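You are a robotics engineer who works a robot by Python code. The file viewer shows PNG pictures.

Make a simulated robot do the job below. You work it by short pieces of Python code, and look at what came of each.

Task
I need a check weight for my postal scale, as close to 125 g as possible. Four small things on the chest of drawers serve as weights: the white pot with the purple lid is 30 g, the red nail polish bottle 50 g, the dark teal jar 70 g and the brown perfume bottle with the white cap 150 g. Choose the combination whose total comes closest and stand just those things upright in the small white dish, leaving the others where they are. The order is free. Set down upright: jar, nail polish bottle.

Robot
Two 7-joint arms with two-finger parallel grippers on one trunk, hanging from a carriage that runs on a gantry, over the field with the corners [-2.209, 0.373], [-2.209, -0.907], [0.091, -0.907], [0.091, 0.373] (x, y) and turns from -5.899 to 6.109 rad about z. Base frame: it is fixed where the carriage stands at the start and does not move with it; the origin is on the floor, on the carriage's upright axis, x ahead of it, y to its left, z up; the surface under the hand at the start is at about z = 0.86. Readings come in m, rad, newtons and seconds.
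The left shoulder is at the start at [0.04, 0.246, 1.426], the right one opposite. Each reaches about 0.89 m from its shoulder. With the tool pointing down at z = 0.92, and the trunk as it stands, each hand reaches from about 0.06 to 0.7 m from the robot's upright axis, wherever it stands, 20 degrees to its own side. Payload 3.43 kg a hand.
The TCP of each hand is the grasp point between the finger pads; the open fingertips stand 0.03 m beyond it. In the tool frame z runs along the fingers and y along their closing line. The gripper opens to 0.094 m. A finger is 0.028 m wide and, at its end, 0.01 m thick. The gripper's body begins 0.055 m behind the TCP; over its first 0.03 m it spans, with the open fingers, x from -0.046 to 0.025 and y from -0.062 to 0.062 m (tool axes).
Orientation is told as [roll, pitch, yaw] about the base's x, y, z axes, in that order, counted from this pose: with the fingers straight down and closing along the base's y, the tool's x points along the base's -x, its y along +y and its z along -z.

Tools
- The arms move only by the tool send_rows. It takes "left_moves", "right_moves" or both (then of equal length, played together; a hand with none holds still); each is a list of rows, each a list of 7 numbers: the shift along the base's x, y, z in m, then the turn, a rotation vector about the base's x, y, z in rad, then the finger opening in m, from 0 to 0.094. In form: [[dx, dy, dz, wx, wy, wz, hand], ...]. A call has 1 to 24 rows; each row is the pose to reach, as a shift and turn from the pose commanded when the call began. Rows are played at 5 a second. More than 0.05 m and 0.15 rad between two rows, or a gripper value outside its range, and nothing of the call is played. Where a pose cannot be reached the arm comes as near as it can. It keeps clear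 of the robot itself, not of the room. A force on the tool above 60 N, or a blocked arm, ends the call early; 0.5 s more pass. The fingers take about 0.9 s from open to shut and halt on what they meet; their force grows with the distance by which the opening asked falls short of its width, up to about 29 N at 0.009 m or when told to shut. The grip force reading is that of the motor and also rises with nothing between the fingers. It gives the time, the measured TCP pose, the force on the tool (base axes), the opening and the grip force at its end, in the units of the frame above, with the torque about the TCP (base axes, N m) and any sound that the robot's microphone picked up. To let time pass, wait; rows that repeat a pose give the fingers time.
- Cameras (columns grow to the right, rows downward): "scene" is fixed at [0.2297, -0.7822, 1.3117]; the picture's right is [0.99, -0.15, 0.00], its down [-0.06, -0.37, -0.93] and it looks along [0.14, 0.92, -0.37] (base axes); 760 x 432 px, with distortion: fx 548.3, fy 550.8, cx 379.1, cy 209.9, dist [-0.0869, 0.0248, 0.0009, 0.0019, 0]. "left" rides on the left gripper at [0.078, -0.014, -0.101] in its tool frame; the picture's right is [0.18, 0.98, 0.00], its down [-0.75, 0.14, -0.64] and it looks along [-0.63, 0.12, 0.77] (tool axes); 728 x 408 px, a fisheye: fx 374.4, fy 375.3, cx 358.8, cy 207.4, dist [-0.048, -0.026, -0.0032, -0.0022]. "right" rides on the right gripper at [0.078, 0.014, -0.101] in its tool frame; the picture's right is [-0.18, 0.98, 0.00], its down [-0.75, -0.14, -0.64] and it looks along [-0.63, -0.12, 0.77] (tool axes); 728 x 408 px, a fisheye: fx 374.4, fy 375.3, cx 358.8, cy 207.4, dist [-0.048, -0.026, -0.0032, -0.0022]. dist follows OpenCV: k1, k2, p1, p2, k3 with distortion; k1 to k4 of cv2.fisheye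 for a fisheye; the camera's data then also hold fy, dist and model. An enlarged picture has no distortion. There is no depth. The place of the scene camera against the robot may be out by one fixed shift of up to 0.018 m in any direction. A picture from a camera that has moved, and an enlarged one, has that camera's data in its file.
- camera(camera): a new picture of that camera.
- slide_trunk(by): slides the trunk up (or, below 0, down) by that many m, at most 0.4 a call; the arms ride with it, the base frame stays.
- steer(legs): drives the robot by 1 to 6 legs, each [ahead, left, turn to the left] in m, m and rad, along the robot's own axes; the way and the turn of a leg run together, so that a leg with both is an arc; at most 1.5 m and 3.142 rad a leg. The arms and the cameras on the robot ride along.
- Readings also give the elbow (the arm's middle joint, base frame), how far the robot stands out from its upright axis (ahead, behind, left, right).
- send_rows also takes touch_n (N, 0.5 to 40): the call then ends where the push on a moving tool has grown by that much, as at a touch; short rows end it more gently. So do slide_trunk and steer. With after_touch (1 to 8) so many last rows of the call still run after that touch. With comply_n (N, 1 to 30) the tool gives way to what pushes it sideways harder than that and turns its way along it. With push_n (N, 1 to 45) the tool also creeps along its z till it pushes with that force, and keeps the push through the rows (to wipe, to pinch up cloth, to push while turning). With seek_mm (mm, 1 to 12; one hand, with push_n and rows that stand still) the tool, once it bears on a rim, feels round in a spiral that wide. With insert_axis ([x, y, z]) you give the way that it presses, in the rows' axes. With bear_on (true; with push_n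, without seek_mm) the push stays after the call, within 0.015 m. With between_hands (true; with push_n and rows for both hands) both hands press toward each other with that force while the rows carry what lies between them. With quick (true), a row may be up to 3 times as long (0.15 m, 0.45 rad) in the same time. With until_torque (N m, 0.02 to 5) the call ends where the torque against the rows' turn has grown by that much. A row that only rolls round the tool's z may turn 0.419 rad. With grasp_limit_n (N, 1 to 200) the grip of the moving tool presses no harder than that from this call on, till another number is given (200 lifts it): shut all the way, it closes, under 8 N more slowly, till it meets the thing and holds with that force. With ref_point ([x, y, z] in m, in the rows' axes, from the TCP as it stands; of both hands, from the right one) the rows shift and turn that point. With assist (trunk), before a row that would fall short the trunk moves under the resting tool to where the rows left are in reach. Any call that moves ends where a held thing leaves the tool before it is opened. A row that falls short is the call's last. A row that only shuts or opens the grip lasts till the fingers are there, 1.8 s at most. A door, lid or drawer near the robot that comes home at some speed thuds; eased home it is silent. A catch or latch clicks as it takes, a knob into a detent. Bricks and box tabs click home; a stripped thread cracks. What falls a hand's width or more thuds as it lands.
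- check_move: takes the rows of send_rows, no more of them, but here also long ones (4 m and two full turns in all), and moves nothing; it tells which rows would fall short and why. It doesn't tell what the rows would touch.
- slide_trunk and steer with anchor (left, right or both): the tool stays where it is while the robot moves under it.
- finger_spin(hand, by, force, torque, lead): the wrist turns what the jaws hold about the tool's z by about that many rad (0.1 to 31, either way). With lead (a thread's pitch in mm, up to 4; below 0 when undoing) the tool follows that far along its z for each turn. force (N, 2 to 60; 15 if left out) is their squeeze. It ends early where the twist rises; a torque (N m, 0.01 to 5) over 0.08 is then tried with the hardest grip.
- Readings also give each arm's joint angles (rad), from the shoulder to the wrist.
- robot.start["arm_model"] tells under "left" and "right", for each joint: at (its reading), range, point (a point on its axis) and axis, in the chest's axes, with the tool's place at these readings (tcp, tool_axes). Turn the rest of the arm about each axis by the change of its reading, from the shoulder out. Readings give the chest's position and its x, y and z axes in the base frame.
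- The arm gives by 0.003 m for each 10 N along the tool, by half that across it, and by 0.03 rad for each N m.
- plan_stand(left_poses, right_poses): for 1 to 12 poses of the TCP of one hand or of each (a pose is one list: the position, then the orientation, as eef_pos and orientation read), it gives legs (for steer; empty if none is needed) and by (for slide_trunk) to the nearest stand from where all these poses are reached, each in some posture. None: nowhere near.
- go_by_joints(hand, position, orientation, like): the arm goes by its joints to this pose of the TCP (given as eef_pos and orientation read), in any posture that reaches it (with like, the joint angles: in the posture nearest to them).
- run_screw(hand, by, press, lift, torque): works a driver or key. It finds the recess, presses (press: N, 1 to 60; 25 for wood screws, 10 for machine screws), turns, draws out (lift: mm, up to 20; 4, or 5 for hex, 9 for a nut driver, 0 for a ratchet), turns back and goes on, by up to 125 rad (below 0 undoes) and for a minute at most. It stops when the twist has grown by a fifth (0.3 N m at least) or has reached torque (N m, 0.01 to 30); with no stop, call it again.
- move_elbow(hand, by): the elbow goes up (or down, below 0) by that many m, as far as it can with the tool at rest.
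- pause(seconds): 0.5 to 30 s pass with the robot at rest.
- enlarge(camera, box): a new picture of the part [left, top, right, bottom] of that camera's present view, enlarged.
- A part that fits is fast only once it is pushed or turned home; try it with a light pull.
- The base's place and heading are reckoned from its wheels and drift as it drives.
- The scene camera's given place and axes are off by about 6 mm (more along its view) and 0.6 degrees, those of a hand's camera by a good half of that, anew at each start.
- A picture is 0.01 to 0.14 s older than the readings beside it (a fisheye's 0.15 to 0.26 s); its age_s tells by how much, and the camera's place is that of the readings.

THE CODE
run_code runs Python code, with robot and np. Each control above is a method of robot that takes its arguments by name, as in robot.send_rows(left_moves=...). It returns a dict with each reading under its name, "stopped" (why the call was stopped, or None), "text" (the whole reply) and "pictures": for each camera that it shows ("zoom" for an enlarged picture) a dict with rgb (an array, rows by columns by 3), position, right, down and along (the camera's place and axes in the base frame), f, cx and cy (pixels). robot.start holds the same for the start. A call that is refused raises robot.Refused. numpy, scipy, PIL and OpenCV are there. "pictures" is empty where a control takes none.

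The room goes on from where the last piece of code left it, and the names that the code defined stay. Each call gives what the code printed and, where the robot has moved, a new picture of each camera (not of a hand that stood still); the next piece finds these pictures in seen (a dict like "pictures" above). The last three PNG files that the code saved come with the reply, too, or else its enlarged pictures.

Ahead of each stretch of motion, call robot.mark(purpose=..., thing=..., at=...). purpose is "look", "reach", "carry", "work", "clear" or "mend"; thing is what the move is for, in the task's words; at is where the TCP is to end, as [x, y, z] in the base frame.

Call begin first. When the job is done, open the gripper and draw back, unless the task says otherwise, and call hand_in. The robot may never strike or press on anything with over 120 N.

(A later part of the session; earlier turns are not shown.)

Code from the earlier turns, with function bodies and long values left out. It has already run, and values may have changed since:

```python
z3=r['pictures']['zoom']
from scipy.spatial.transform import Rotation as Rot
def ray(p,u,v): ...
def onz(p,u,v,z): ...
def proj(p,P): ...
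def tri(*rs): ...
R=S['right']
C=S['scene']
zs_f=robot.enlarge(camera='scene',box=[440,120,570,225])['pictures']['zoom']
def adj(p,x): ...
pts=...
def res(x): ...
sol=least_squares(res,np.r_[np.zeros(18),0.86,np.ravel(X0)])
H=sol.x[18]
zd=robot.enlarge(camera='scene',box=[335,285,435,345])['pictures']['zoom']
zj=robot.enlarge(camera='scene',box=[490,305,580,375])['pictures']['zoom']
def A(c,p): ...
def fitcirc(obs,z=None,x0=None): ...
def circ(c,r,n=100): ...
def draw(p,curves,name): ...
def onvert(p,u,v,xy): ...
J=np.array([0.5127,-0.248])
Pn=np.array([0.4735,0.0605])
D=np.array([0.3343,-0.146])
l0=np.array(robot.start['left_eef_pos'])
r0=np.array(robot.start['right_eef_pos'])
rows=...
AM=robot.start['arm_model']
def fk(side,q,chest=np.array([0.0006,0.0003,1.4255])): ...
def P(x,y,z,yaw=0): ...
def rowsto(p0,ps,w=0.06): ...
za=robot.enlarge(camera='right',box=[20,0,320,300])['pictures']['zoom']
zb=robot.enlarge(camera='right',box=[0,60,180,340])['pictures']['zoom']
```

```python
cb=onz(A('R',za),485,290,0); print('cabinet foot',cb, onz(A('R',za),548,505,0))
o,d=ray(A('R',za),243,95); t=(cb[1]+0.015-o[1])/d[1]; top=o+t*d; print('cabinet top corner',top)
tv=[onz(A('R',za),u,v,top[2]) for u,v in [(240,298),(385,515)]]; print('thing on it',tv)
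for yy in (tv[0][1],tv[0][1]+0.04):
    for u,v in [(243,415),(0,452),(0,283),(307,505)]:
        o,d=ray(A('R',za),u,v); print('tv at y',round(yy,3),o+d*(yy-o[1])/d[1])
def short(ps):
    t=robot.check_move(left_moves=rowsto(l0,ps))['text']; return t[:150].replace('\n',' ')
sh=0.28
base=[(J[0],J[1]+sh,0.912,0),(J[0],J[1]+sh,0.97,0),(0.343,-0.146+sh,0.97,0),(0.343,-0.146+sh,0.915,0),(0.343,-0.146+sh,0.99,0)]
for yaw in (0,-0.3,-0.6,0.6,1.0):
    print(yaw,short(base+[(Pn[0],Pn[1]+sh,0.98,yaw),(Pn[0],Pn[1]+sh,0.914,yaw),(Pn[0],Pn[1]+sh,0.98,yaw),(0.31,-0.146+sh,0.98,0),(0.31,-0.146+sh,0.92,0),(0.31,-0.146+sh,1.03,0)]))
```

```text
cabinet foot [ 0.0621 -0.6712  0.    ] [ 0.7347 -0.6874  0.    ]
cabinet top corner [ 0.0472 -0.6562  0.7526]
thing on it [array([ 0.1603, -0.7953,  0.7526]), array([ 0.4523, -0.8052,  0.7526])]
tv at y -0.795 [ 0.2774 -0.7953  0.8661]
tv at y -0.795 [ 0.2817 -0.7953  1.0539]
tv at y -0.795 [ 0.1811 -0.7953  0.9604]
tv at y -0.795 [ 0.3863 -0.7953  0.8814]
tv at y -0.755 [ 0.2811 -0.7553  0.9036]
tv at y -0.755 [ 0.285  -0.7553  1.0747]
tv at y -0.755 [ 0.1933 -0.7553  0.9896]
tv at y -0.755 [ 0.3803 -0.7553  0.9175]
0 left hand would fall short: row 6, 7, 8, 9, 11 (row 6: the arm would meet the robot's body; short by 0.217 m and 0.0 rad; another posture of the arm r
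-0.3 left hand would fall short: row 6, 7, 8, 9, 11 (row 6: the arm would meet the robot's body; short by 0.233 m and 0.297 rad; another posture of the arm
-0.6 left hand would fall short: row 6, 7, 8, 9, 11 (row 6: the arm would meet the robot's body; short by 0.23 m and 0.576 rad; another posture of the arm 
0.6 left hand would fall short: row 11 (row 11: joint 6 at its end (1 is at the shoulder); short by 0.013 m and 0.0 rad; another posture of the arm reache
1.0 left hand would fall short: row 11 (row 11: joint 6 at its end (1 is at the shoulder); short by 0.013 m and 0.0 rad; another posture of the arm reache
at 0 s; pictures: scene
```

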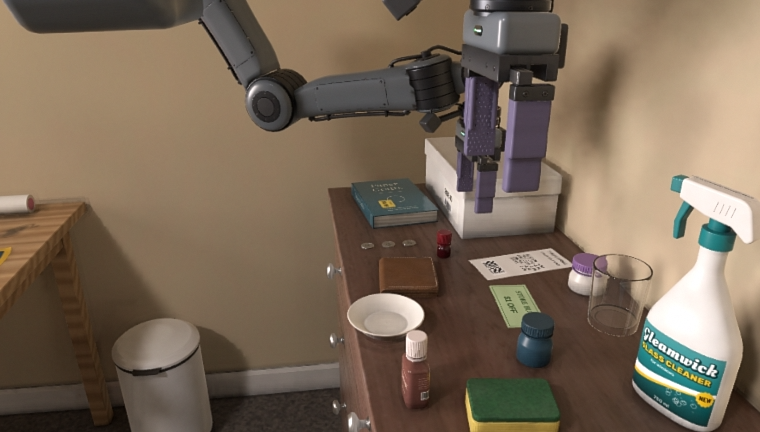

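```python
robot.mark(purpose='reach',thing='dark teal jar',at=[float(J[0]),float(J[1]),0.912])
r=robot.steer(legs=[[0,-0.28,0]])
print(r['text'])
```

```text
time_s: 2.2
left_eef_pos: [0.5158, -0.2303, 1.0003]
left_orientation: [-0.001, 0.002, 0.002]
left_wrist_force: [0.5, 0.2, 0.3]
left_torque: [-0.03, 0.01, -0.03]
left_width: 0.0941
left_finger_force: 0.1
left_joint angles: [0.389, -0.119, -0.464, 1.431, 0.271, -1.84, 0.211]
left_elbow: [0.1946, -0.0848, 1.128]
right_eef_pos: [0.3971, -0.6327, 1.1891]
right_orientation: [0.0, 0.001, 0.002]
right_wrist_force: [-1.5, -0.3, 0.0]
right_torque: [0.05, -0.04, 0.0]
right_width: 0.094
right_finger_force: 0.0
right_joint angles: [-0.536, 2.342, 0.25, 2.161, -0.864, 0.314, 2.588]
right_elbow: [0.1924, -0.7577, 1.6171]
trunk travel left (down, up): [-0.579, 0.202]
robot x, y, heading: [-0.0008, -0.2753, 0.0]
stands out: [0.562, 0.094, 0.31, 0.567]
chest position: [0.0001, -0.2746, 1.4263]
chest axes: [[1.0, 0.0013, 0.0], [-0.0013, 1.0, -0.0002], [0.0, 0.0002, 1.0]]
at 2 s; pictures: scene, right, left
```

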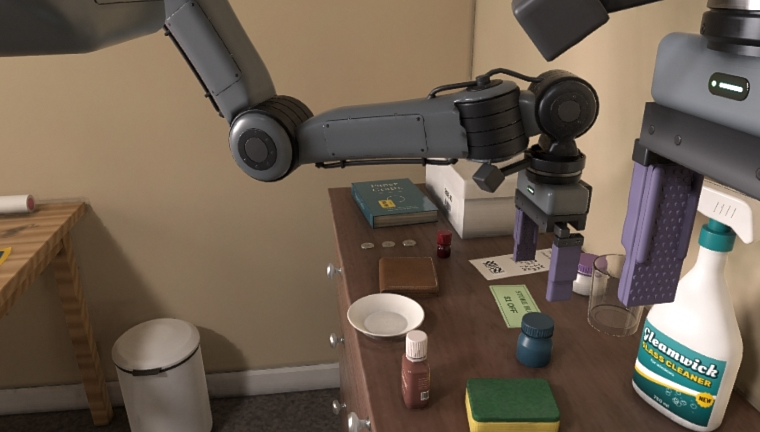

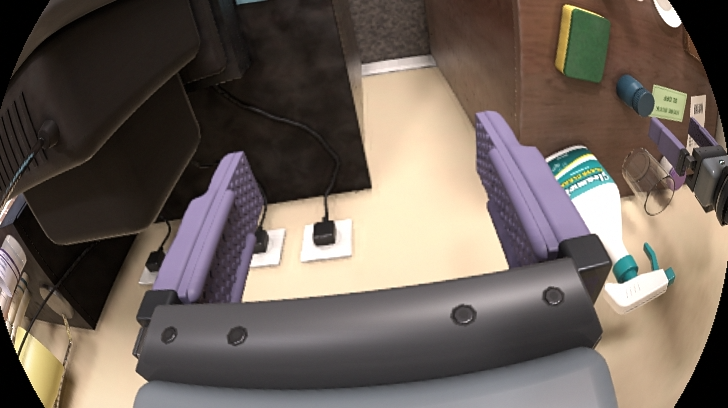

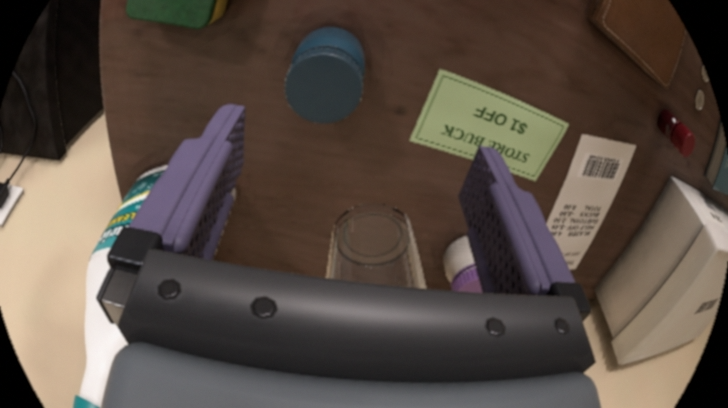

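```python
za=robot.enlarge(camera='left',box=[265,15,385,135])['pictures']['zoom']
zb=robot.enlarge(camera='left',box=[400,50,640,230])['pictures']['zoom']
zc=robot.enlarge(camera='scene',box=[490,220,620,375])['pictures']['zoom']
L1=seen['left']
```

```text
at 2 s; pictures: 037_zoom.png, 038_zoom.png, 039_zoom.png
```

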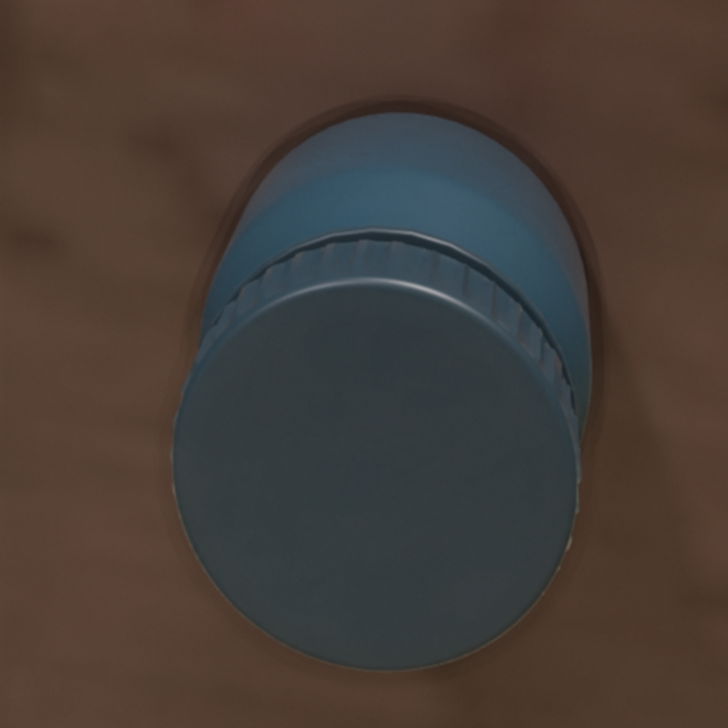

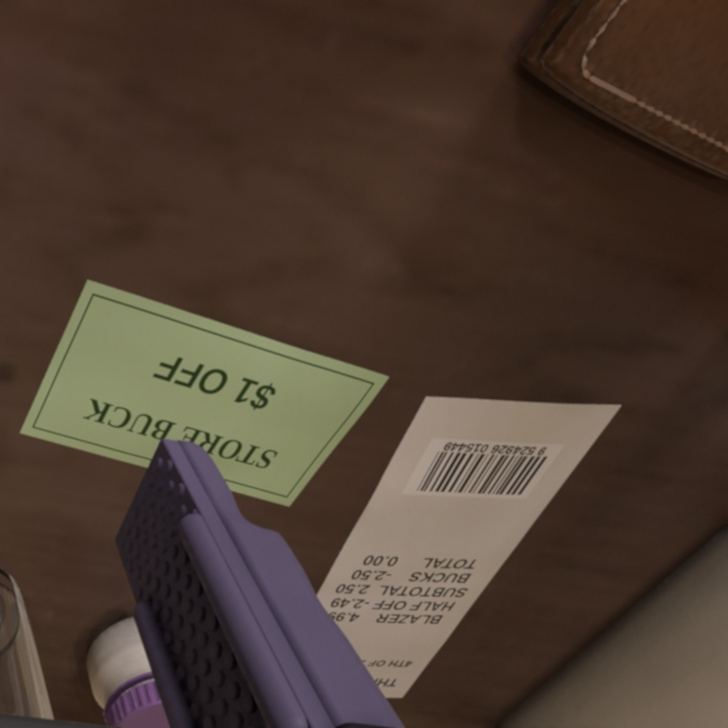

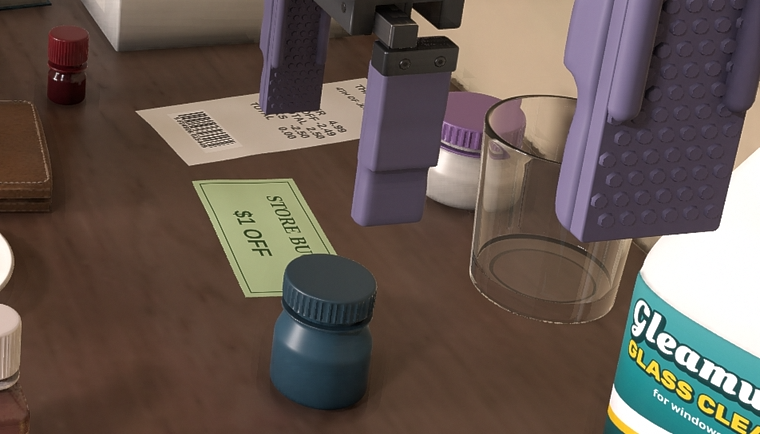

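```python
for n,u,v in [('b2',87,279),('b1',389,377),('b3',20,433),('b4',290,506),('rc2',426,396),('rc1',622,405)]:
    X=sol.x[19:].reshape(-1,3)[[p[0] for p in pts].index(n)]
    print(n,onz(A('L',zb),u,v,H)-X)
top=[(173,460),(579,490),(365,277),(385,671),(225,340),(520,345),(230,605),(525,610)]
print(fitcirc([(A('L',za),top)],z=0.9202),fitcirc([(za,top)],z=0.921))
print(fitcirc([(A('L',za),top),(A('C',zj),[(296,85),(498,112),(380,43),(410,154),(330,128),(460,62)])]))
print('base',fitcirc([(A('L',za),[(400,112),(300,148),(500,148),(255,195),(550,200)])],z=H+0.003))
print('fingertips',proj(A('C',zc),[(0.5158,-0.2303+0.047,0.9703),(0.5158,-0.2303-0.057,0.9703)]))
```

```text
b2 [ 0.0019 -0.0023  0.    ]
b1 [ 0.0017 -0.0022  0.    ]
b3 [ 0.0022 -0.0021 -0.    ]
b4 [ 0.0018 -0.0016 -0.    ]
rc2 [ 0.0016 -0.0022 -0.    ]
rc1 [ 0.0015 -0.0021 -0.    ]
(array([ 0.5154, -0.2497,  0.0202]), np.float64(0.0003748785614378809)) (array([ 0.5145, -0.2493,  0.0202]), np.float64(0.0003728559184375188))
(array([ 0.5139, -0.2493,  0.0203,  0.9208]), np.float64(0.002072517652128753))
base (array([ 0.5145, -0.2501,  0.0214]), np.float64(0.00020189346154369375))
fingertips [[292.1954 115.4512]
 [390.3467 228.127 ]]
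at 2 s; pictures: none, as the robot has not moved
```

```python
from scipy.interpolate import PchipInterpolator
drift=np.array([0.0018,-0.0021])
J2=np.array([0.5145,-0.2498]);D2=D+drift;P2=Pn+drift
last=r
def path(way,ns):
    """way: [(x,y,z,yaw,width)], ns: row number at which each is reached; smooth rows from the present pose"""
    p0=np.array(last['left_eef_pos']);y0=last['left_orientation'][2]
    W=np.array([[*p0,y0,cmdw]]+[list(w) for w in way],float)
    f=PchipInterpolator([-1,0]+list(ns)+[ns[-1]+1],np.vstack([W[:1],W,W[-1:]]))
    Q=f(np.arange(1,ns[-1]+1))
    return [[*map(float,q[:3]-p0),0.,0.,float(q[3]-y0),float(np.clip(q[4],0,0.094))] for q in Q]
def go(rows,**k):
    global last,cmdw
    last=robot.send_rows(left_moves=rows,**k); cmdw=rows[-1][6]
    print({k:last[k] for k in ('stopped','time_s','left_eef_pos','left_orientation','left_wrist_force','left_torque','left_width','left_finger_force')})
    return last
cmdw=0.094
zg=H+0.049
robot.mark(purpose='reach',thing='dark teal jar',at=[*map(float,J2),float(zg)])
rows=path([(*J2,0.958,0,0.074),(*J2,zg,0,0.066)],[3,7])
go(rows)
go([[0,0,0,0,0,0,0.0]],grasp_limit_n=15)
print(last['text'])
```

```text
{'stopped': None, 'time_s': 4.1, 'left_eef_pos': [0.5144, -0.2496, 0.9113], 'left_orientation': [-0.001, 0.002, 0.002], 'left_wrist_force': [-0.7, 0.0, -0.5], 'left_torque': [0.02, -0.01, 0.03], 'left_width': 0.067, 'left_finger_force': 0.1}
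{'stopped': None, 'time_s': 5.8, 'left_eef_pos': [0.5144, -0.2495, 0.911], 'left_orientation': [-0.001, 0.002, 0.002], 'left_wrist_force': [-0.2, 0.1, 0.5], 'left_torque': [0.0, 0.03, 0.01], 'left_width': 0.0439, 'left_finger_force': 14.0}
time_s: 5.8
left_eef_pos: [0.5144, -0.2495, 0.911]
left_orientation: [-0.001, 0.002, 0.002]
left_wrist_force: [-0.2, 0.1, 0.5]
left_mean force: [0.11, -0.13, 0.02]
left_torque: [0.0, 0.03, 0.01]
left_width: 0.0439
left_finger_force: 14.0
left_joint angles: [0.372, -0.182, -0.445, 1.173, 0.258, -1.583, 0.218]
left_elbow: [0.185, -0.1043, 1.1251]
right_eef_pos: [0.3972, -0.633, 1.189]
right_orientation: [0.0, 0.001, 0.002]
right_wrist_force: [0.1, -0.4, -0.4]
right_mean force: [-0.18, -0.02, -0.11]
right_torque: [0.03, -0.03, 0.03]
right_width: 0.094
right_finger_force: 0.0
right_joint angles: [-0.536, 2.344, 0.25, 2.161, -0.864, 0.314, 2.588]
right_elbow: [0.1893, -0.759, 1.6198]
left joints allow a turn about the tool's z of: [5.934, -0.175]
trunk travel left (down, up): [-0.579, 0.202]
robot x, y, heading: [-0.0008, -0.2757, 0.0]
stands out: [0.561, 0.094, 0.313, 0.567]
chest position: [0.0001, -0.2749, 1.4263]
chest axes: [[1.0, 0.0014, 0.0], [-0.0014, 1.0, 0.0], [0.0, 0.0, 1.0]]
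at 6 s; pictures: scene, left
```

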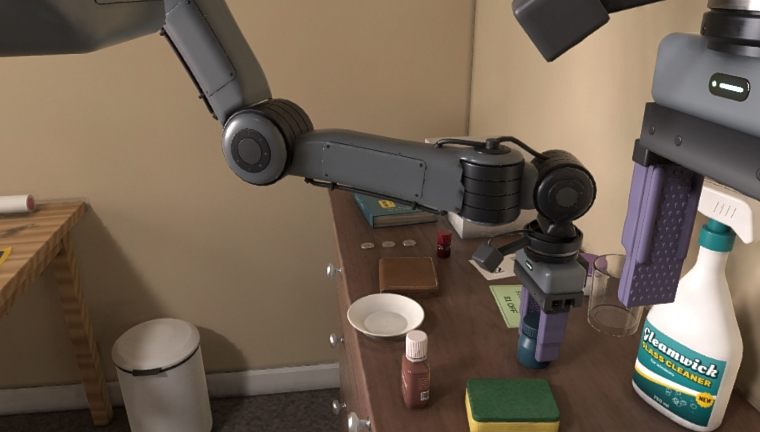

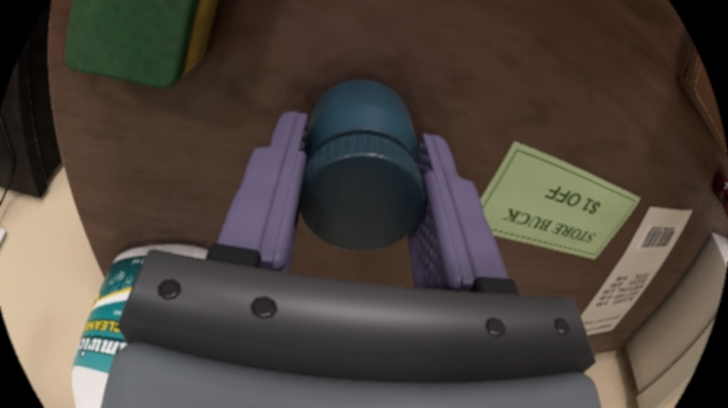

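```python
cmdw=0.0
T=D2+np.array([0.009,0])
rows=path([(J2[0]-0.004,J2[1]+0.002,0.952,0,0),(0.44,-0.205,0.972,0,0),(T[0]+0.008,T[1]-0.004,0.962,0,0),(*T,0.940,0,0)],[3,6,10,13])
ck=robot.check_move(left_moves=rows)['text'];print(ck)
if 'short' not in ck:
    robot.mark(purpose='carry',thing='dark teal jar',at=[*map(float,T),0.916])
    go(rows)
    za=robot.enlarge(camera='left',box=[240,10,480,250])['pictures']['zoom']
    zc=robot.enlarge(camera='scene',box=[330,250,450,345])['pictures']['zoom']
```

```text
every row is in reach
{'stopped': 'stopped in row 11 (left hand): the held thing left the tool; the commanded pose is now the measured one', 'time_s': 8.3, 'left_eef_pos': [0.3655, -0.1573, 0.9672], 'left_orientation': [-0.004, -0.005, 0.0], 'left_wrist_force': [-0.6, 0.0, 0.2], 'left_torque': [0.03, 0.0, 0.04], 'left_width': 0.019, 'left_finger_force': 0.0}
at 9 s; pictures: scene, left, 045_zoom.png, 046_zoom.png
```

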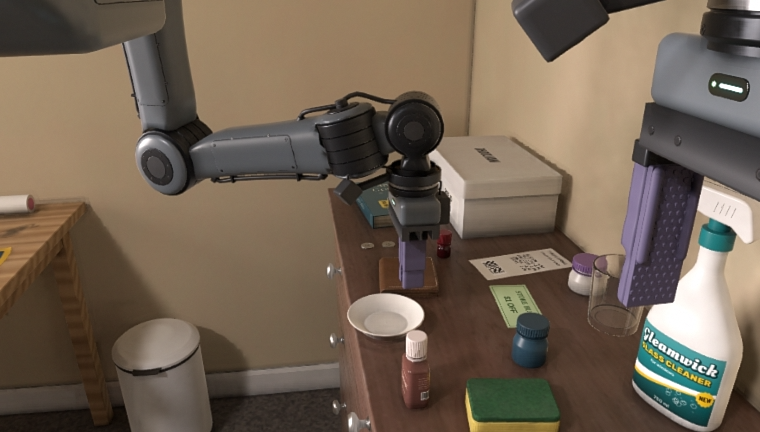

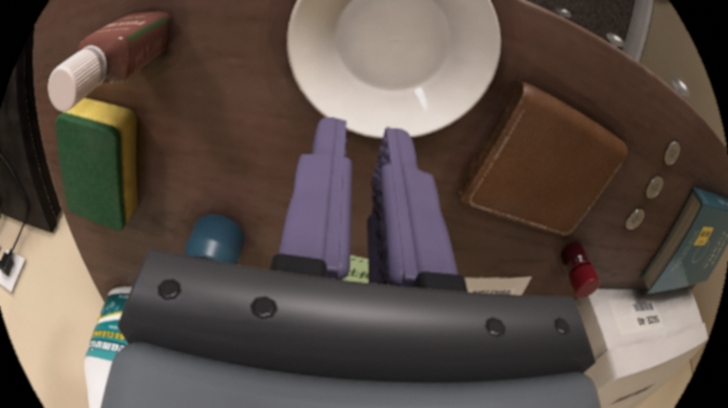

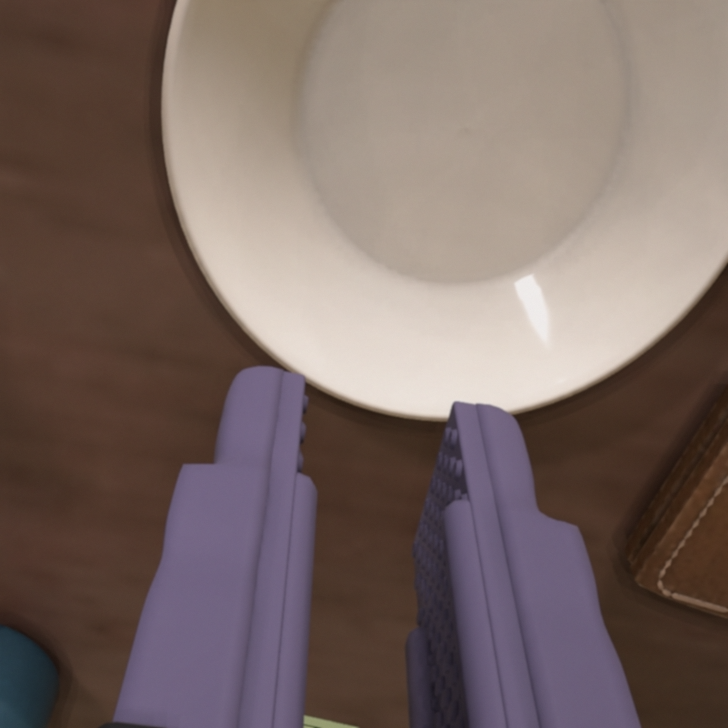

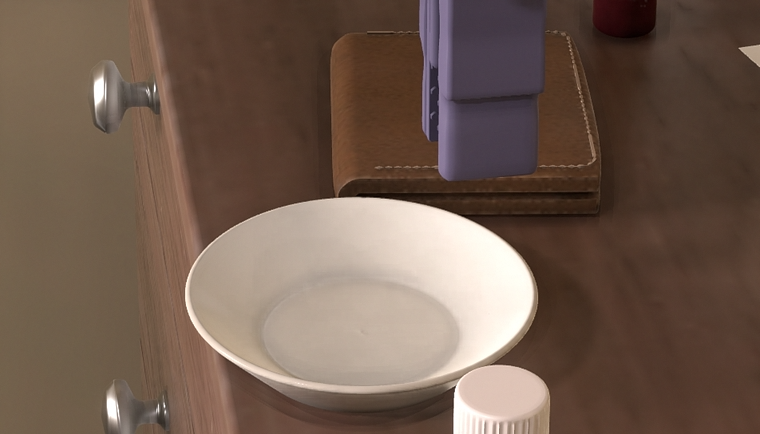

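```python
print(last['text'])
zdish=za
ze=robot.enlarge(camera='left',box=[280,0,510,140])['pictures']['zoom']
zj2=robot.enlarge(camera='scene',box=[490,305,580,375])['pictures']['zoom']
print({a:(b if a!='rgb' else b.shape) for a,b in ze.items()})
```

```text
time_s: 8.3
left_eef_pos: [0.3655, -0.1573, 0.9672]
left_orientation: [-0.004, -0.005, 0.0]
left_wrist_force: [-0.6, 0.0, 0.2]
left_torque: [0.03, 0.0, 0.04]
left_width: 0.019
left_finger_force: 0.0
left_joint angles: [-0.058, 0.127, -0.501, 1.963, 0.302, -1.857, 0.22]
left_elbow: [0.0477, -0.0015, 1.0875]
right_eef_pos: [0.3973, -0.6342, 1.1906]
right_orientation: [0.0, 0.001, 0.002]
right_wrist_force: [0.1, 0.7, 0.3]
right_torque: [0.0, -0.03, -0.03]
right_width: 0.094
right_finger_force: 0.0
right_joint angles: [-0.536, 2.344, 0.25, 2.161, -0.864, 0.314, 2.588]
right_elbow: [0.1897, -0.7578, 1.6175]
left joints allow a turn about the tool's z of: [0.0, -3.142]
trunk travel left (down, up): [-0.579, 0.202]
robot x, y, heading: [-0.0007, -0.2758, 0.0]
stands out: [0.45, 0.094, 0.343, 0.567]
chest position: [0.0004, -0.2751, 1.4263]
chest axes: [[1.0, 0.0014, 0.0003], [-0.0014, 1.0, -0.0001], [-0.0003, 0.0001, 1.0]]
stopped in row 11 (left hand): the held thing left the tool; the commanded pose is now the measured one
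{'position': array([ 0.2864, -0.1736,  1.0666]), 'right': array([-0.1834,  0.983 , -0.0054]), 'down': array([0.7499, 0.1434, 0.6458]), 'along': array([ 0.6356,  0.1143, -0.7635]), 'f': 971.7, 'cx': 238.6, 'cy': 787.1, 'age_s': 0.228, 'rgb': (728, 728, 3)}
at 9 s; pictures: 048_zoom.png, 049_zoom.png
```

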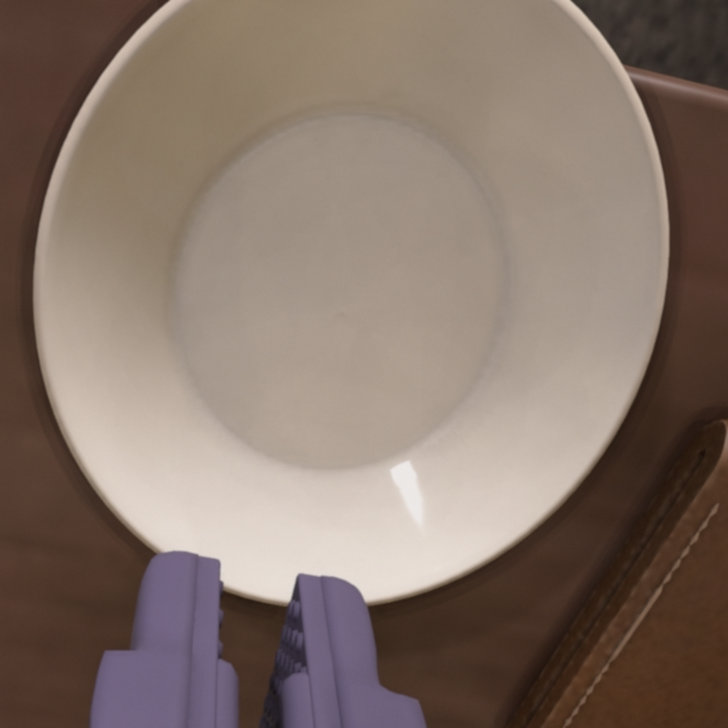

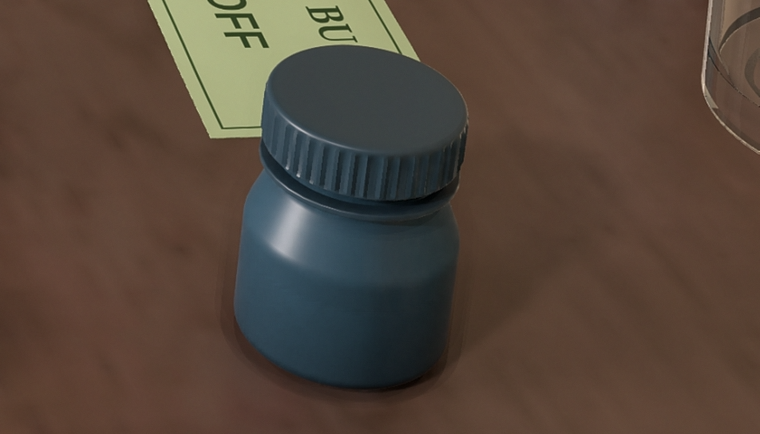

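```python
print('jar top',fitcirc([(A('C',zj2),[(265,88),(467,114),(350,46),(380,157),(300,131),(430,65)])],z=0.9202))
print('jar base',fitcirc([(A('C',zj2),[(234,312),(250,344),(300,376),(370,389),(420,376),(444,350)])],z=H+0.002))
fl=[(175,300),(507,270),(345,113),(330,469),(215,172),(460,160),(210,408),(465,400)]
rimp=[(33,290),(670,240),(335,606),(80,105),(620,60),(105,505),(560,510),(640,385)]
for z in (0.866,0.8675,0.869): print(z,fitcirc([(A('L',ze),fl)],z=z),onz(A('L',ze),342,316,z))
for z in (0.883,0.8846,0.886): print(z,fitcirc([(A('L',ze),rimp)],z=z))
# finger depth at the failed grip
print('body width profile')
for u1,v1,u2,v2 in [(234,300,447,340),(241,230,458,260)]:
    a=onvert(A('C',zj2),u1,v1,(0.507,-0.249));b=onvert(A('C',zj2),u2,v2,(0.507,-0.249));print(a,b,np.linalg.norm((a-b)[:2]))
for n,u,v in [('shoulder front',340,283),('ring front',350,218),('cap bottom front',360,200),('base front',360,389)]:
    print(n,onvert(A('C',zj2),u,v,(0.507-0.0102,-0.249-0.0193))[2]-H)
```

```text
jar top (array([ 0.5061, -0.2477,  0.0205]), np.float64(0.0006169760399765759))
jar base (array([ 0.5059, -0.2481,  0.0218]), np.float64(0.00018001878794526166))
0.866 (array([ 0.3331, -0.1473,  0.0313]), np.float64(0.0008253054172385615)) [ 0.3341 -0.1463  0.866 ]
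0.8675 (array([ 0.3327, -0.1475,  0.031 ]), np.float64(0.0008191102049403091)) [ 0.3338 -0.1465  0.8675]
0.869 (array([ 0.3324, -0.1477,  0.0308]), np.float64(0.0008129149926249732)) [ 0.3334 -0.1467  0.869 ]
0.883 (array([ 0.333 , -0.1472,  0.0549]), np.float64(0.0006552581143883796))
0.8846 (array([ 0.3326, -0.1475,  0.0544]), np.float64(0.0006495235972394237))
0.886 (array([ 0.3323, -0.1477,  0.054 ]), np.float64(0.0006445058946457638))
body width profile
[ 0.4859 -0.2391  0.866 ] [ 0.5251 -0.2591  0.8662] 0.04402327612326437
[ 0.4858 -0.2391  0.8839] [ 0.5251 -0.2591  0.8864] 0.044132259158347634
shoulder front 0.02754163562245804
ring front 0.04346786357333876
cap bottom front 0.048138680076463936
base front 0.0027636362234411127
at 9 s; pictures: none, as the robot has not moved
```

```python
J3=np.array([0.5078,-0.2497]); zg=H+0.042
cmdw=last['left_width']
rows=path([(0.44,-0.208,0.975,0,0.056),(J3[0]-0.002,J3[1]+0.001,0.962,0,0.070),(*J3,0.93,0,0.068),(*J3,zg,0,0.062)],[4,8,10,13])
ck=robot.check_move(left_moves=rows)['text'];print(ck)
if 'short' not in ck:
    robot.mark(purpose='mend',thing='dark teal jar',at=[*map(float,J3),float(zg)])
    go(rows)
    go([[0,0,0,0,0,0,0.0]]*2,grasp_limit_n=200)
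    za=robot.enlarge(camera='left',box=[260,60,470,270])['pictures']['zoom']
    zc=robot.enlarge(camera='scene',box=[490,305,580,375])['pictures']['zoom']
```

```text
every row is in reach
{'stopped': None, 'time_s': 12.0, 'left_eef_pos': [0.5072, -0.2512, 0.9018], 'left_orientation': [-0.006, -0.001, -0.002], 'left_wrist_force': [-0.1, 0.4, 0.1], 'left_torque': [-0.02, 0.01, -0.03], 'left_width': 0.0618, 'left_finger_force': 0.1}
{'stopped': None, 'time_s': 13.4, 'left_eef_pos': [0.5071, -0.2512, 0.9017], 'left_orientation': [-0.006, -0.001, -0.002], 'left_wrist_force': [0.0, 0.3, 0.4], 'left_torque': [-0.04, -0.02, 0.03], 'left_width': 0.0429, 'left_finger_force': 29.2}
at 13 s; pictures: scene, left, 053_zoom.png, 054_zoom.png
```

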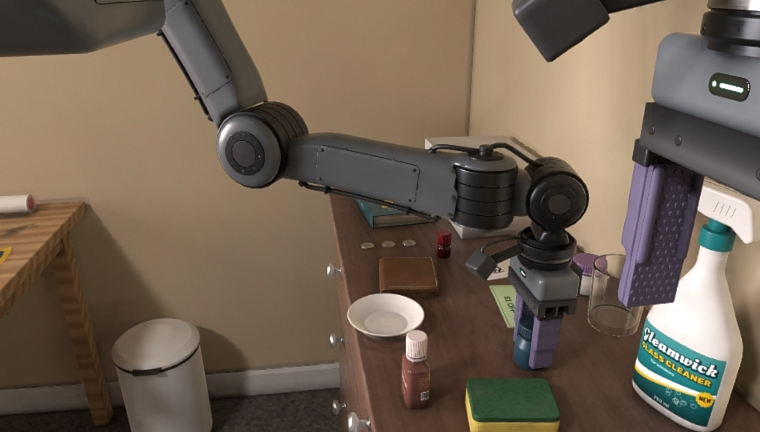

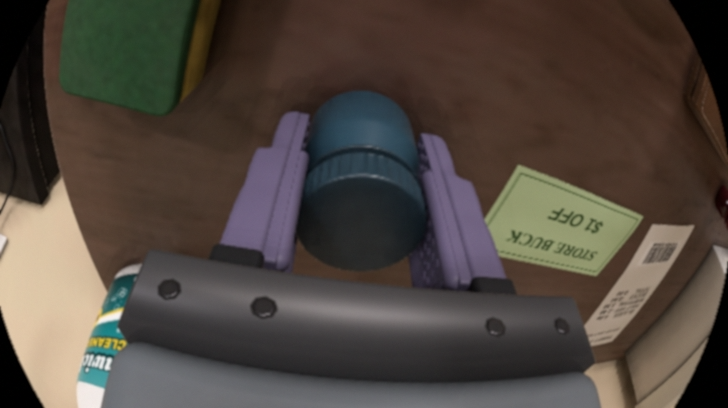

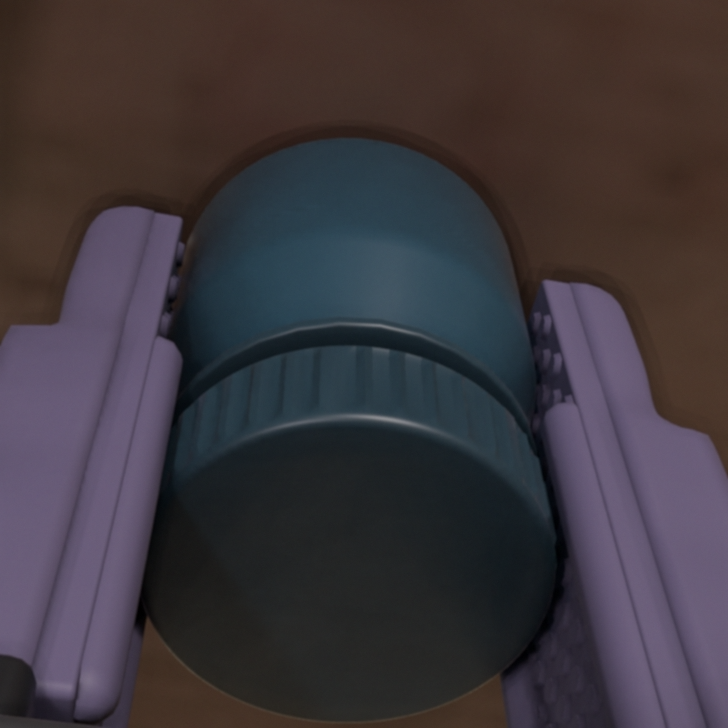

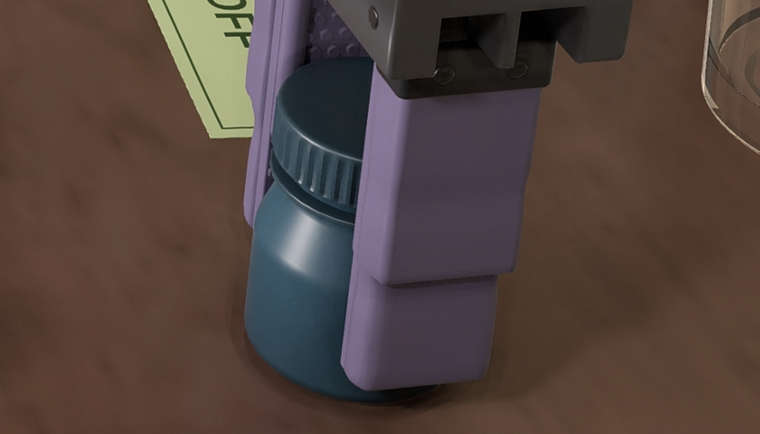

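```python
f0=last.get('left_mean force');print(f0)
p0=np.array(last['left_eef_pos'])
robot.mark(purpose='carry',thing='dark teal jar',at=[0.342,-0.1475,0.906])
cmdw=0.0
rows=path([(p0[0],p0[1],p0[2]+0.012,0,0),(p0[0]-0.004,p0[1]+0.002,p0[2]+0.04,0,0)],[3,6])
for q in rows: q[3]=0.004*q[2]/0.04   # level the hand on the way
go(rows)
zc=robot.enlarge(camera='scene',box=[480,270,590,375])['pictures']['zoom']
```

```text
[-0.19, -0.24, 0.14]
{'stopped': None, 'time_s': 15.0, 'left_eef_pos': [0.5019, -0.2489, 0.9437], 'left_orientation': [0.001, -0.002, -0.002], 'left_wrist_force': [0.0, 0.0, -0.9], 'left_torque': [-0.01, -0.02, 0.02], 'left_width': 0.0429, 'left_finger_force': 28.6}
at 15 s; pictures: scene, left, 057_zoom.png
```

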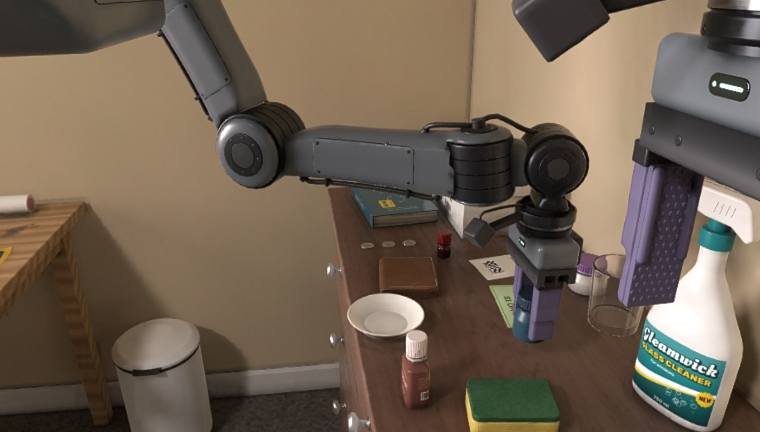

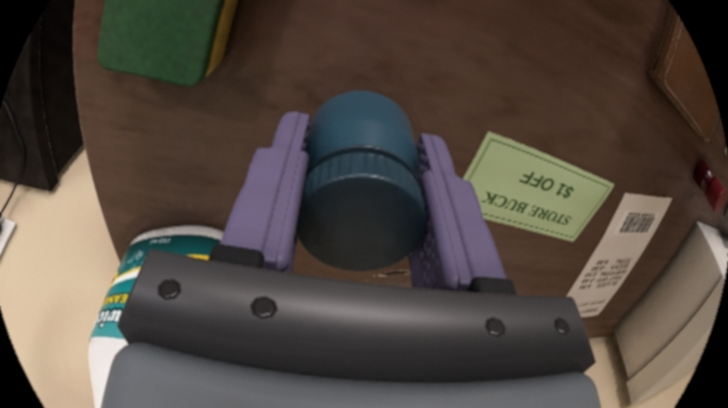

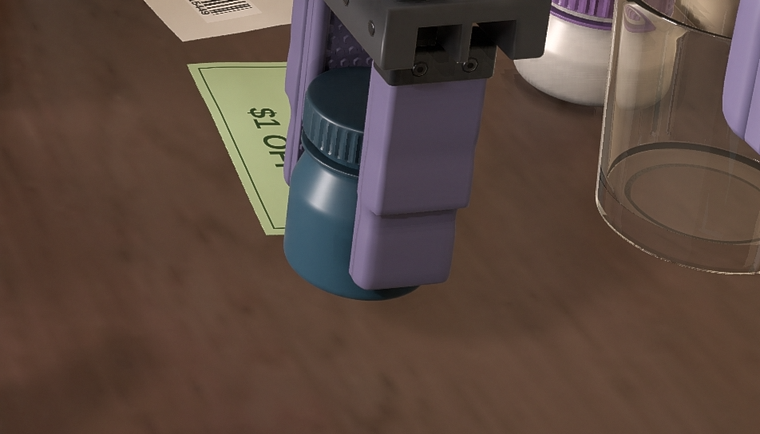

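```python
T=np.array([0.343,-0.1475])
rows=path([(0.43,-0.203,0.955,0,0),(T[0]+0.007,T[1]-0.004,0.946,0,0),(*T,0.921,0,0)],[4,8,12])
ck=robot.check_move(left_moves=rows)['text'];print(ck)
if 'short' not in ck:
    go(rows)
    za=robot.enlarge(camera='left',box=[240,10,490,270])['pictures']['zoom']
    zc=robot.enlarge(camera='scene',box=[335,265,445,345])['pictures']['zoom']
```

```text
every row is in reach
{'stopped': None, 'time_s': 17.6, 'left_eef_pos': [0.3424, -0.149, 0.9205], 'left_orientation': [0.0, -0.003, 0.005], 'left_wrist_force': [-1.0, -0.1, -0.2], 'left_torque': [0.02, 0.0, 0.01], 'left_width': 0.0429, 'left_finger_force': 28.5}
at 18 s; pictures: scene, left, 061_zoom.png, 062_zoom.png
```

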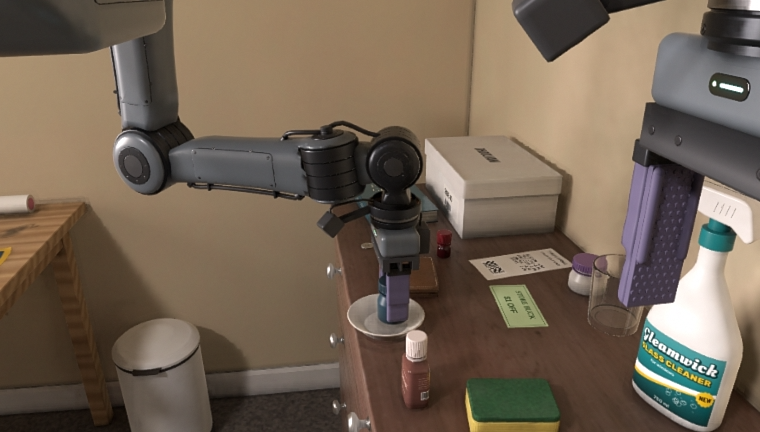

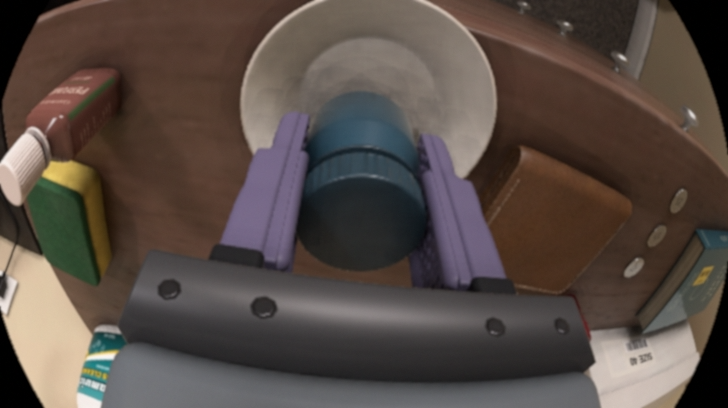

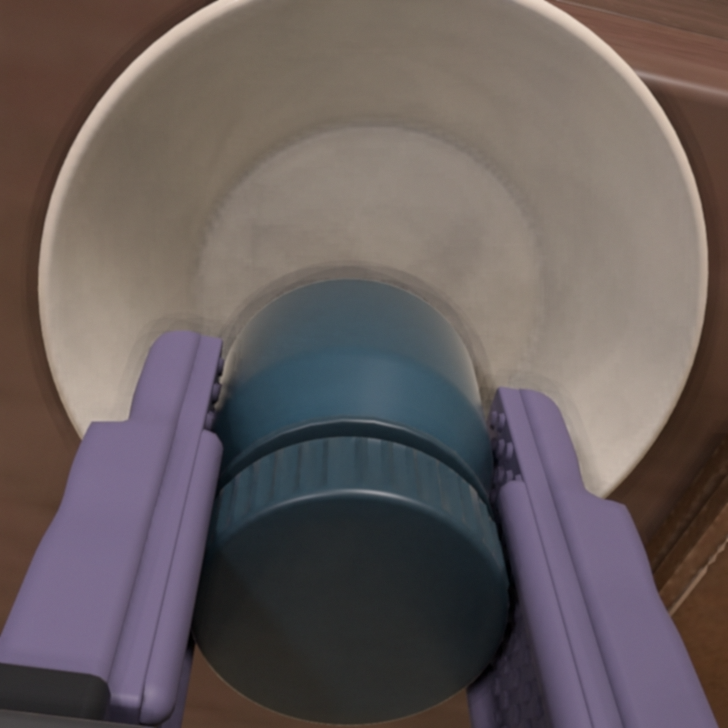

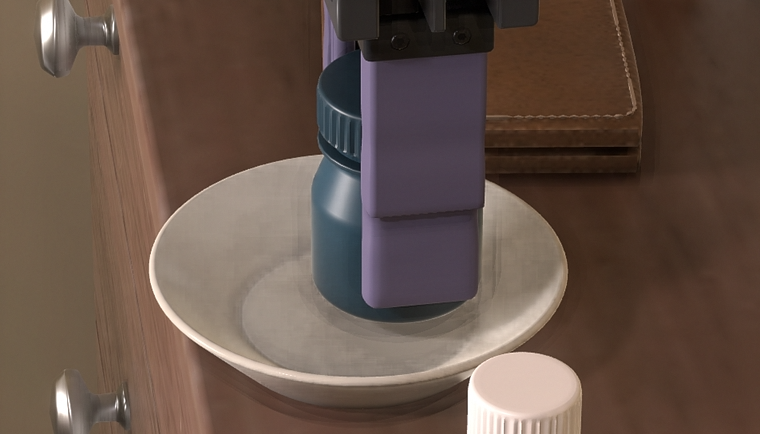

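```python
zb_=last['left_eef_pos'][2]-0.0393
print('jar bottom z',zb_)
print('L floor',fitcirc([(A('L',za),[(198,290),(545,290),(370,127),(240,180),(500,178),(300,140),(440,139)])],z=0.8675))
print('L rim',fitcirc([(A('L',za),[(38,280),(709,270),(100,100),(650,92),(200,9),(560,9),(75,432),(660,433),(610,495)])],z=0.8846))
print('L jar cap',fitcirc([(A('L',za),[(350,490),(350,724),(195,620),(508,610),(240,528),(465,530),(240,692),(450,696)])],z=zb_+0.058))
print('L jar base',fitcirc([(A('L',za),[(352,279),(280,301),(420,300),(245,335),(455,336)])],z=zb_+0.003))
print('C floor',fitcirc([(A('C',zc),[(242,312),(262,277),(300,258),(268,352),(440,358),(475,315)])],z=0.8675))
print('C rim',fitcirc([(A('C',zc),[(149,268),(568,270),(358,387),(220,181),(500,186),(220,354),(490,356)])],z=0.8846))
print('C jar base',fitcirc([(A('C',zc),[(313,278),(325,298),(355,316),(400,322),(440,317),(465,303)])],z=zb_+0.002))
```

```text
jar bottom z 0.8812
L floor (array([ 0.3328, -0.147 ,  0.0309]), np.float64(0.00039401725811727406))
L rim (array([ 0.3319, -0.1474,  0.0535]), np.float64(0.00036939864829432095))
L jar cap (array([ 0.3415, -0.1491,  0.0195]), np.float64(0.00039859123004210364))
L jar base (array([ 0.3407, -0.1492,  0.0202]), np.float64(0.00013672671150647547))
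C floor (array([ 0.3349, -0.1434,  0.0301]), np.float64(0.00045308791426028686))
C rim (array([ 0.334 , -0.1465,  0.0543]), np.float64(0.0012241854267156793))
C jar base (array([ 0.3434, -0.1522,  0.0215]), np.float64(0.0002777274630259008))
at 18 s; pictures: none, as the robot has not moved
```

```python
rows=[[0.0003,0.001,-0.004,0,0,0,0],[0.0005,0.0018,-0.008,0,0,0,0]]+[[0.0005,0.0018,-z,0,0,0,0] for z in (0.011,0.013,0.0145,0.016,0.0175,0.019,0.0205)]
go(rows,touch_n=2.5)
za=robot.enlarge(camera='left',box=[230,10,500,280])['pictures']['zoom']
zc=robot.enlarge(camera='scene',box=[335,265,445,345])['pictures']['zoom']
```

```text
{'stopped': "stopped in row 5 (left hand): the force on the tool changed by as much as was asked; the commanded pose now lies on the row's line, as far along as the tool got", 'time_s': 19.0, 'left_eef_pos': [0.3422, -0.1451, 0.9108], 'left_orientation': [0.0, -0.005, 0.005], 'left_wrist_force': [1.0, -0.6, 0.2], 'left_torque': [-0.06, -0.04, -0.02], 'left_width': 0.0429, 'left_finger_force': 28.7}
at 19 s; pictures: scene, left, 065_zoom.png, 066_zoom.png
```

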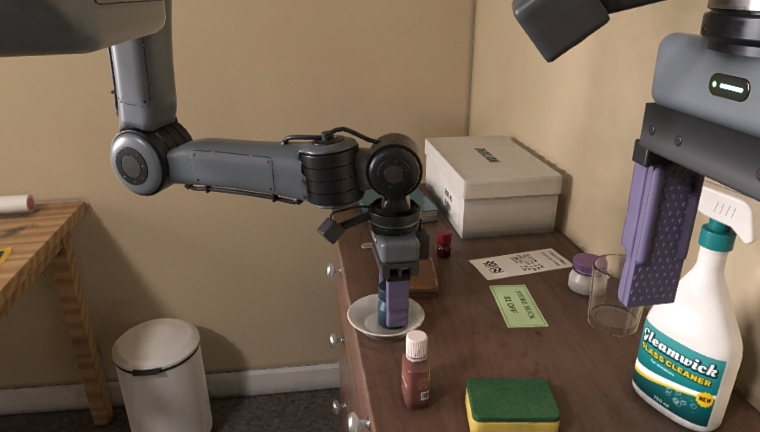

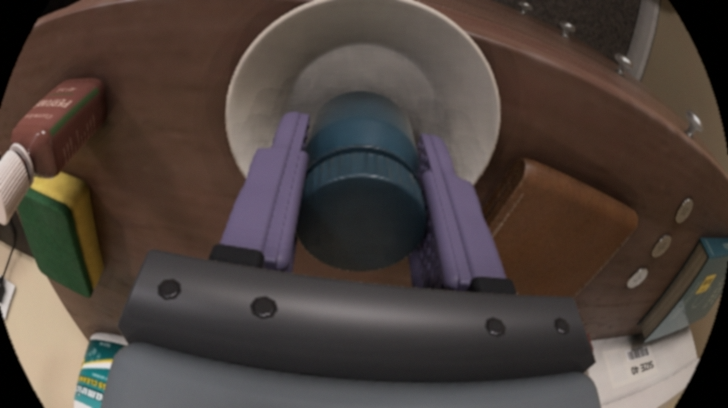

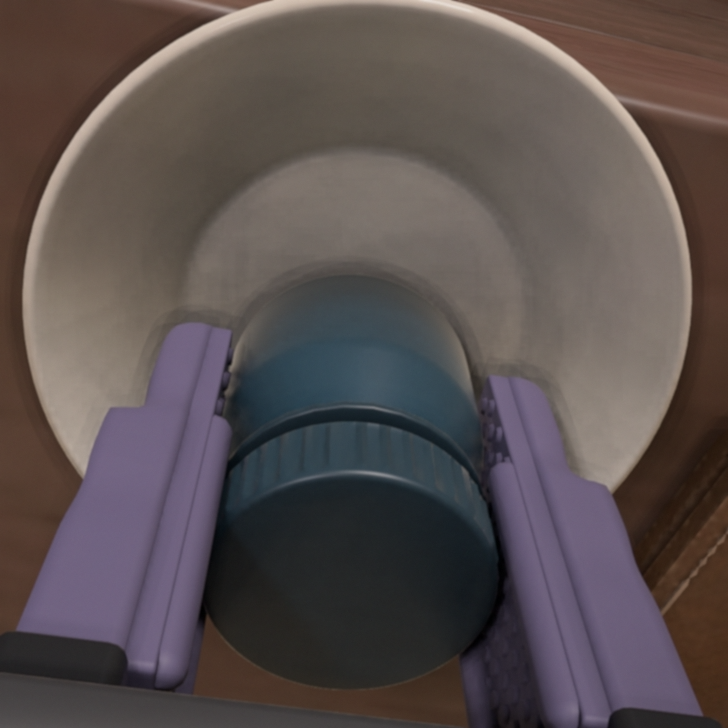

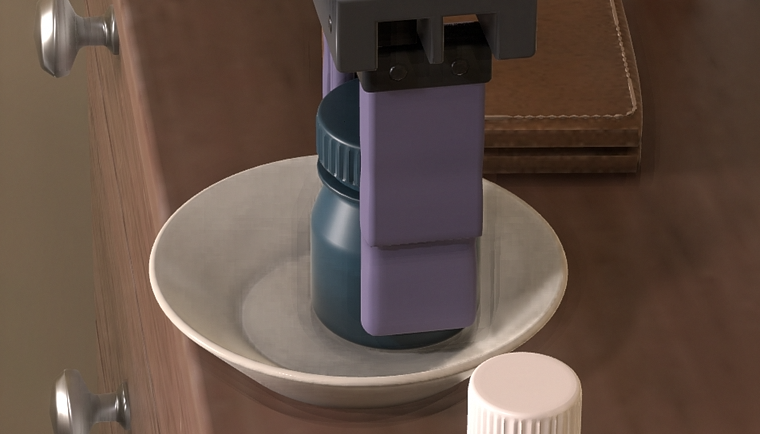

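```python
r=robot.pause(seconds=1.0); print(r['text'][:420])
zb_=r['left_eef_pos'][2]-0.0393
print('C jar base',[fitcirc([(A('C',zc),[(311,305),(323,325),(353,343),(398,349),(438,344),(463,331)])],z=z) for z in (zb_+0.002,)])
```

```text
time_s: 20.0
left_eef_pos: [0.3452, -0.1441, 0.9115]
left_orientation: [0.0, -0.003, 0.005]
left_wrist_force: [-0.5, 0.6, 0.1]
left_mean force: [0.3, 0.02, 0.16]
left_torque: [-0.01, 0.04, -0.02]
left_width: 0.0429
left_finger_force: 28.4
left_joint angles: [-0.161, 0.122, -0.461, 1.89, 0.291, -1.695, 0.19]
left_elbow: [0.0154, -0.003, 1.0908]
right_eef_pos: [0.3982, -0.6327, 1.1889]
right_orientation: [0.0, 0.001, 0
C jar base [(array([ 0.3434, -0.1504,  0.0219]), np.float64(0.00020688471936257738))]
at 20 s; pictures: scene
```

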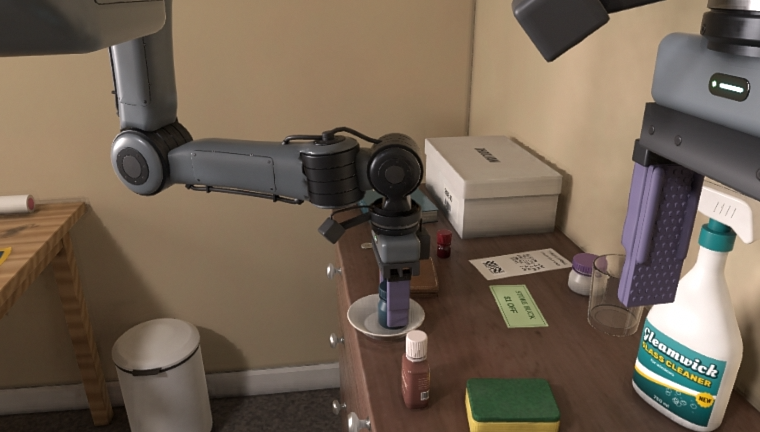

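```python
last=dict(r); pj=np.array([0.3432,-0.1455,0.9105]); last['left_eef_pos']=list(pj)
robot.mark(purpose='clear',thing='dark teal jar',at=[float(pj[0]),float(pj[1]),0.98])
rows=[[0,0,0,0,0,0,0.049]]+[[0,0,dz,0,0,0,w] for dz,w in [(0.004,0.052),(0.014,0.057),(0.032,0.06),(0.054,0.06),(0.07,0.06)]]
go(rows)
zjar=robot.enlarge(camera='left',box=[250,0,480,200])['pictures']['zoom']
zjc=robot.enlarge(camera='scene',box=[335,265,445,345])['pictures']['zoom']
```

```text
{'stopped': None, 'time_s': 22.3, 'left_eef_pos': [0.3433, -0.1464, 0.9808], 'left_orientation': [0.0, -0.005, 0.007], 'left_wrist_force': [0.0, 0.6, 0.0], 'left_torque': [-0.01, 0.0, -0.03], 'left_width': 0.0594, 'left_finger_force': 0.0}
at 22 s; pictures: scene, left, 071_zoom.png, 072_zoom.png
```

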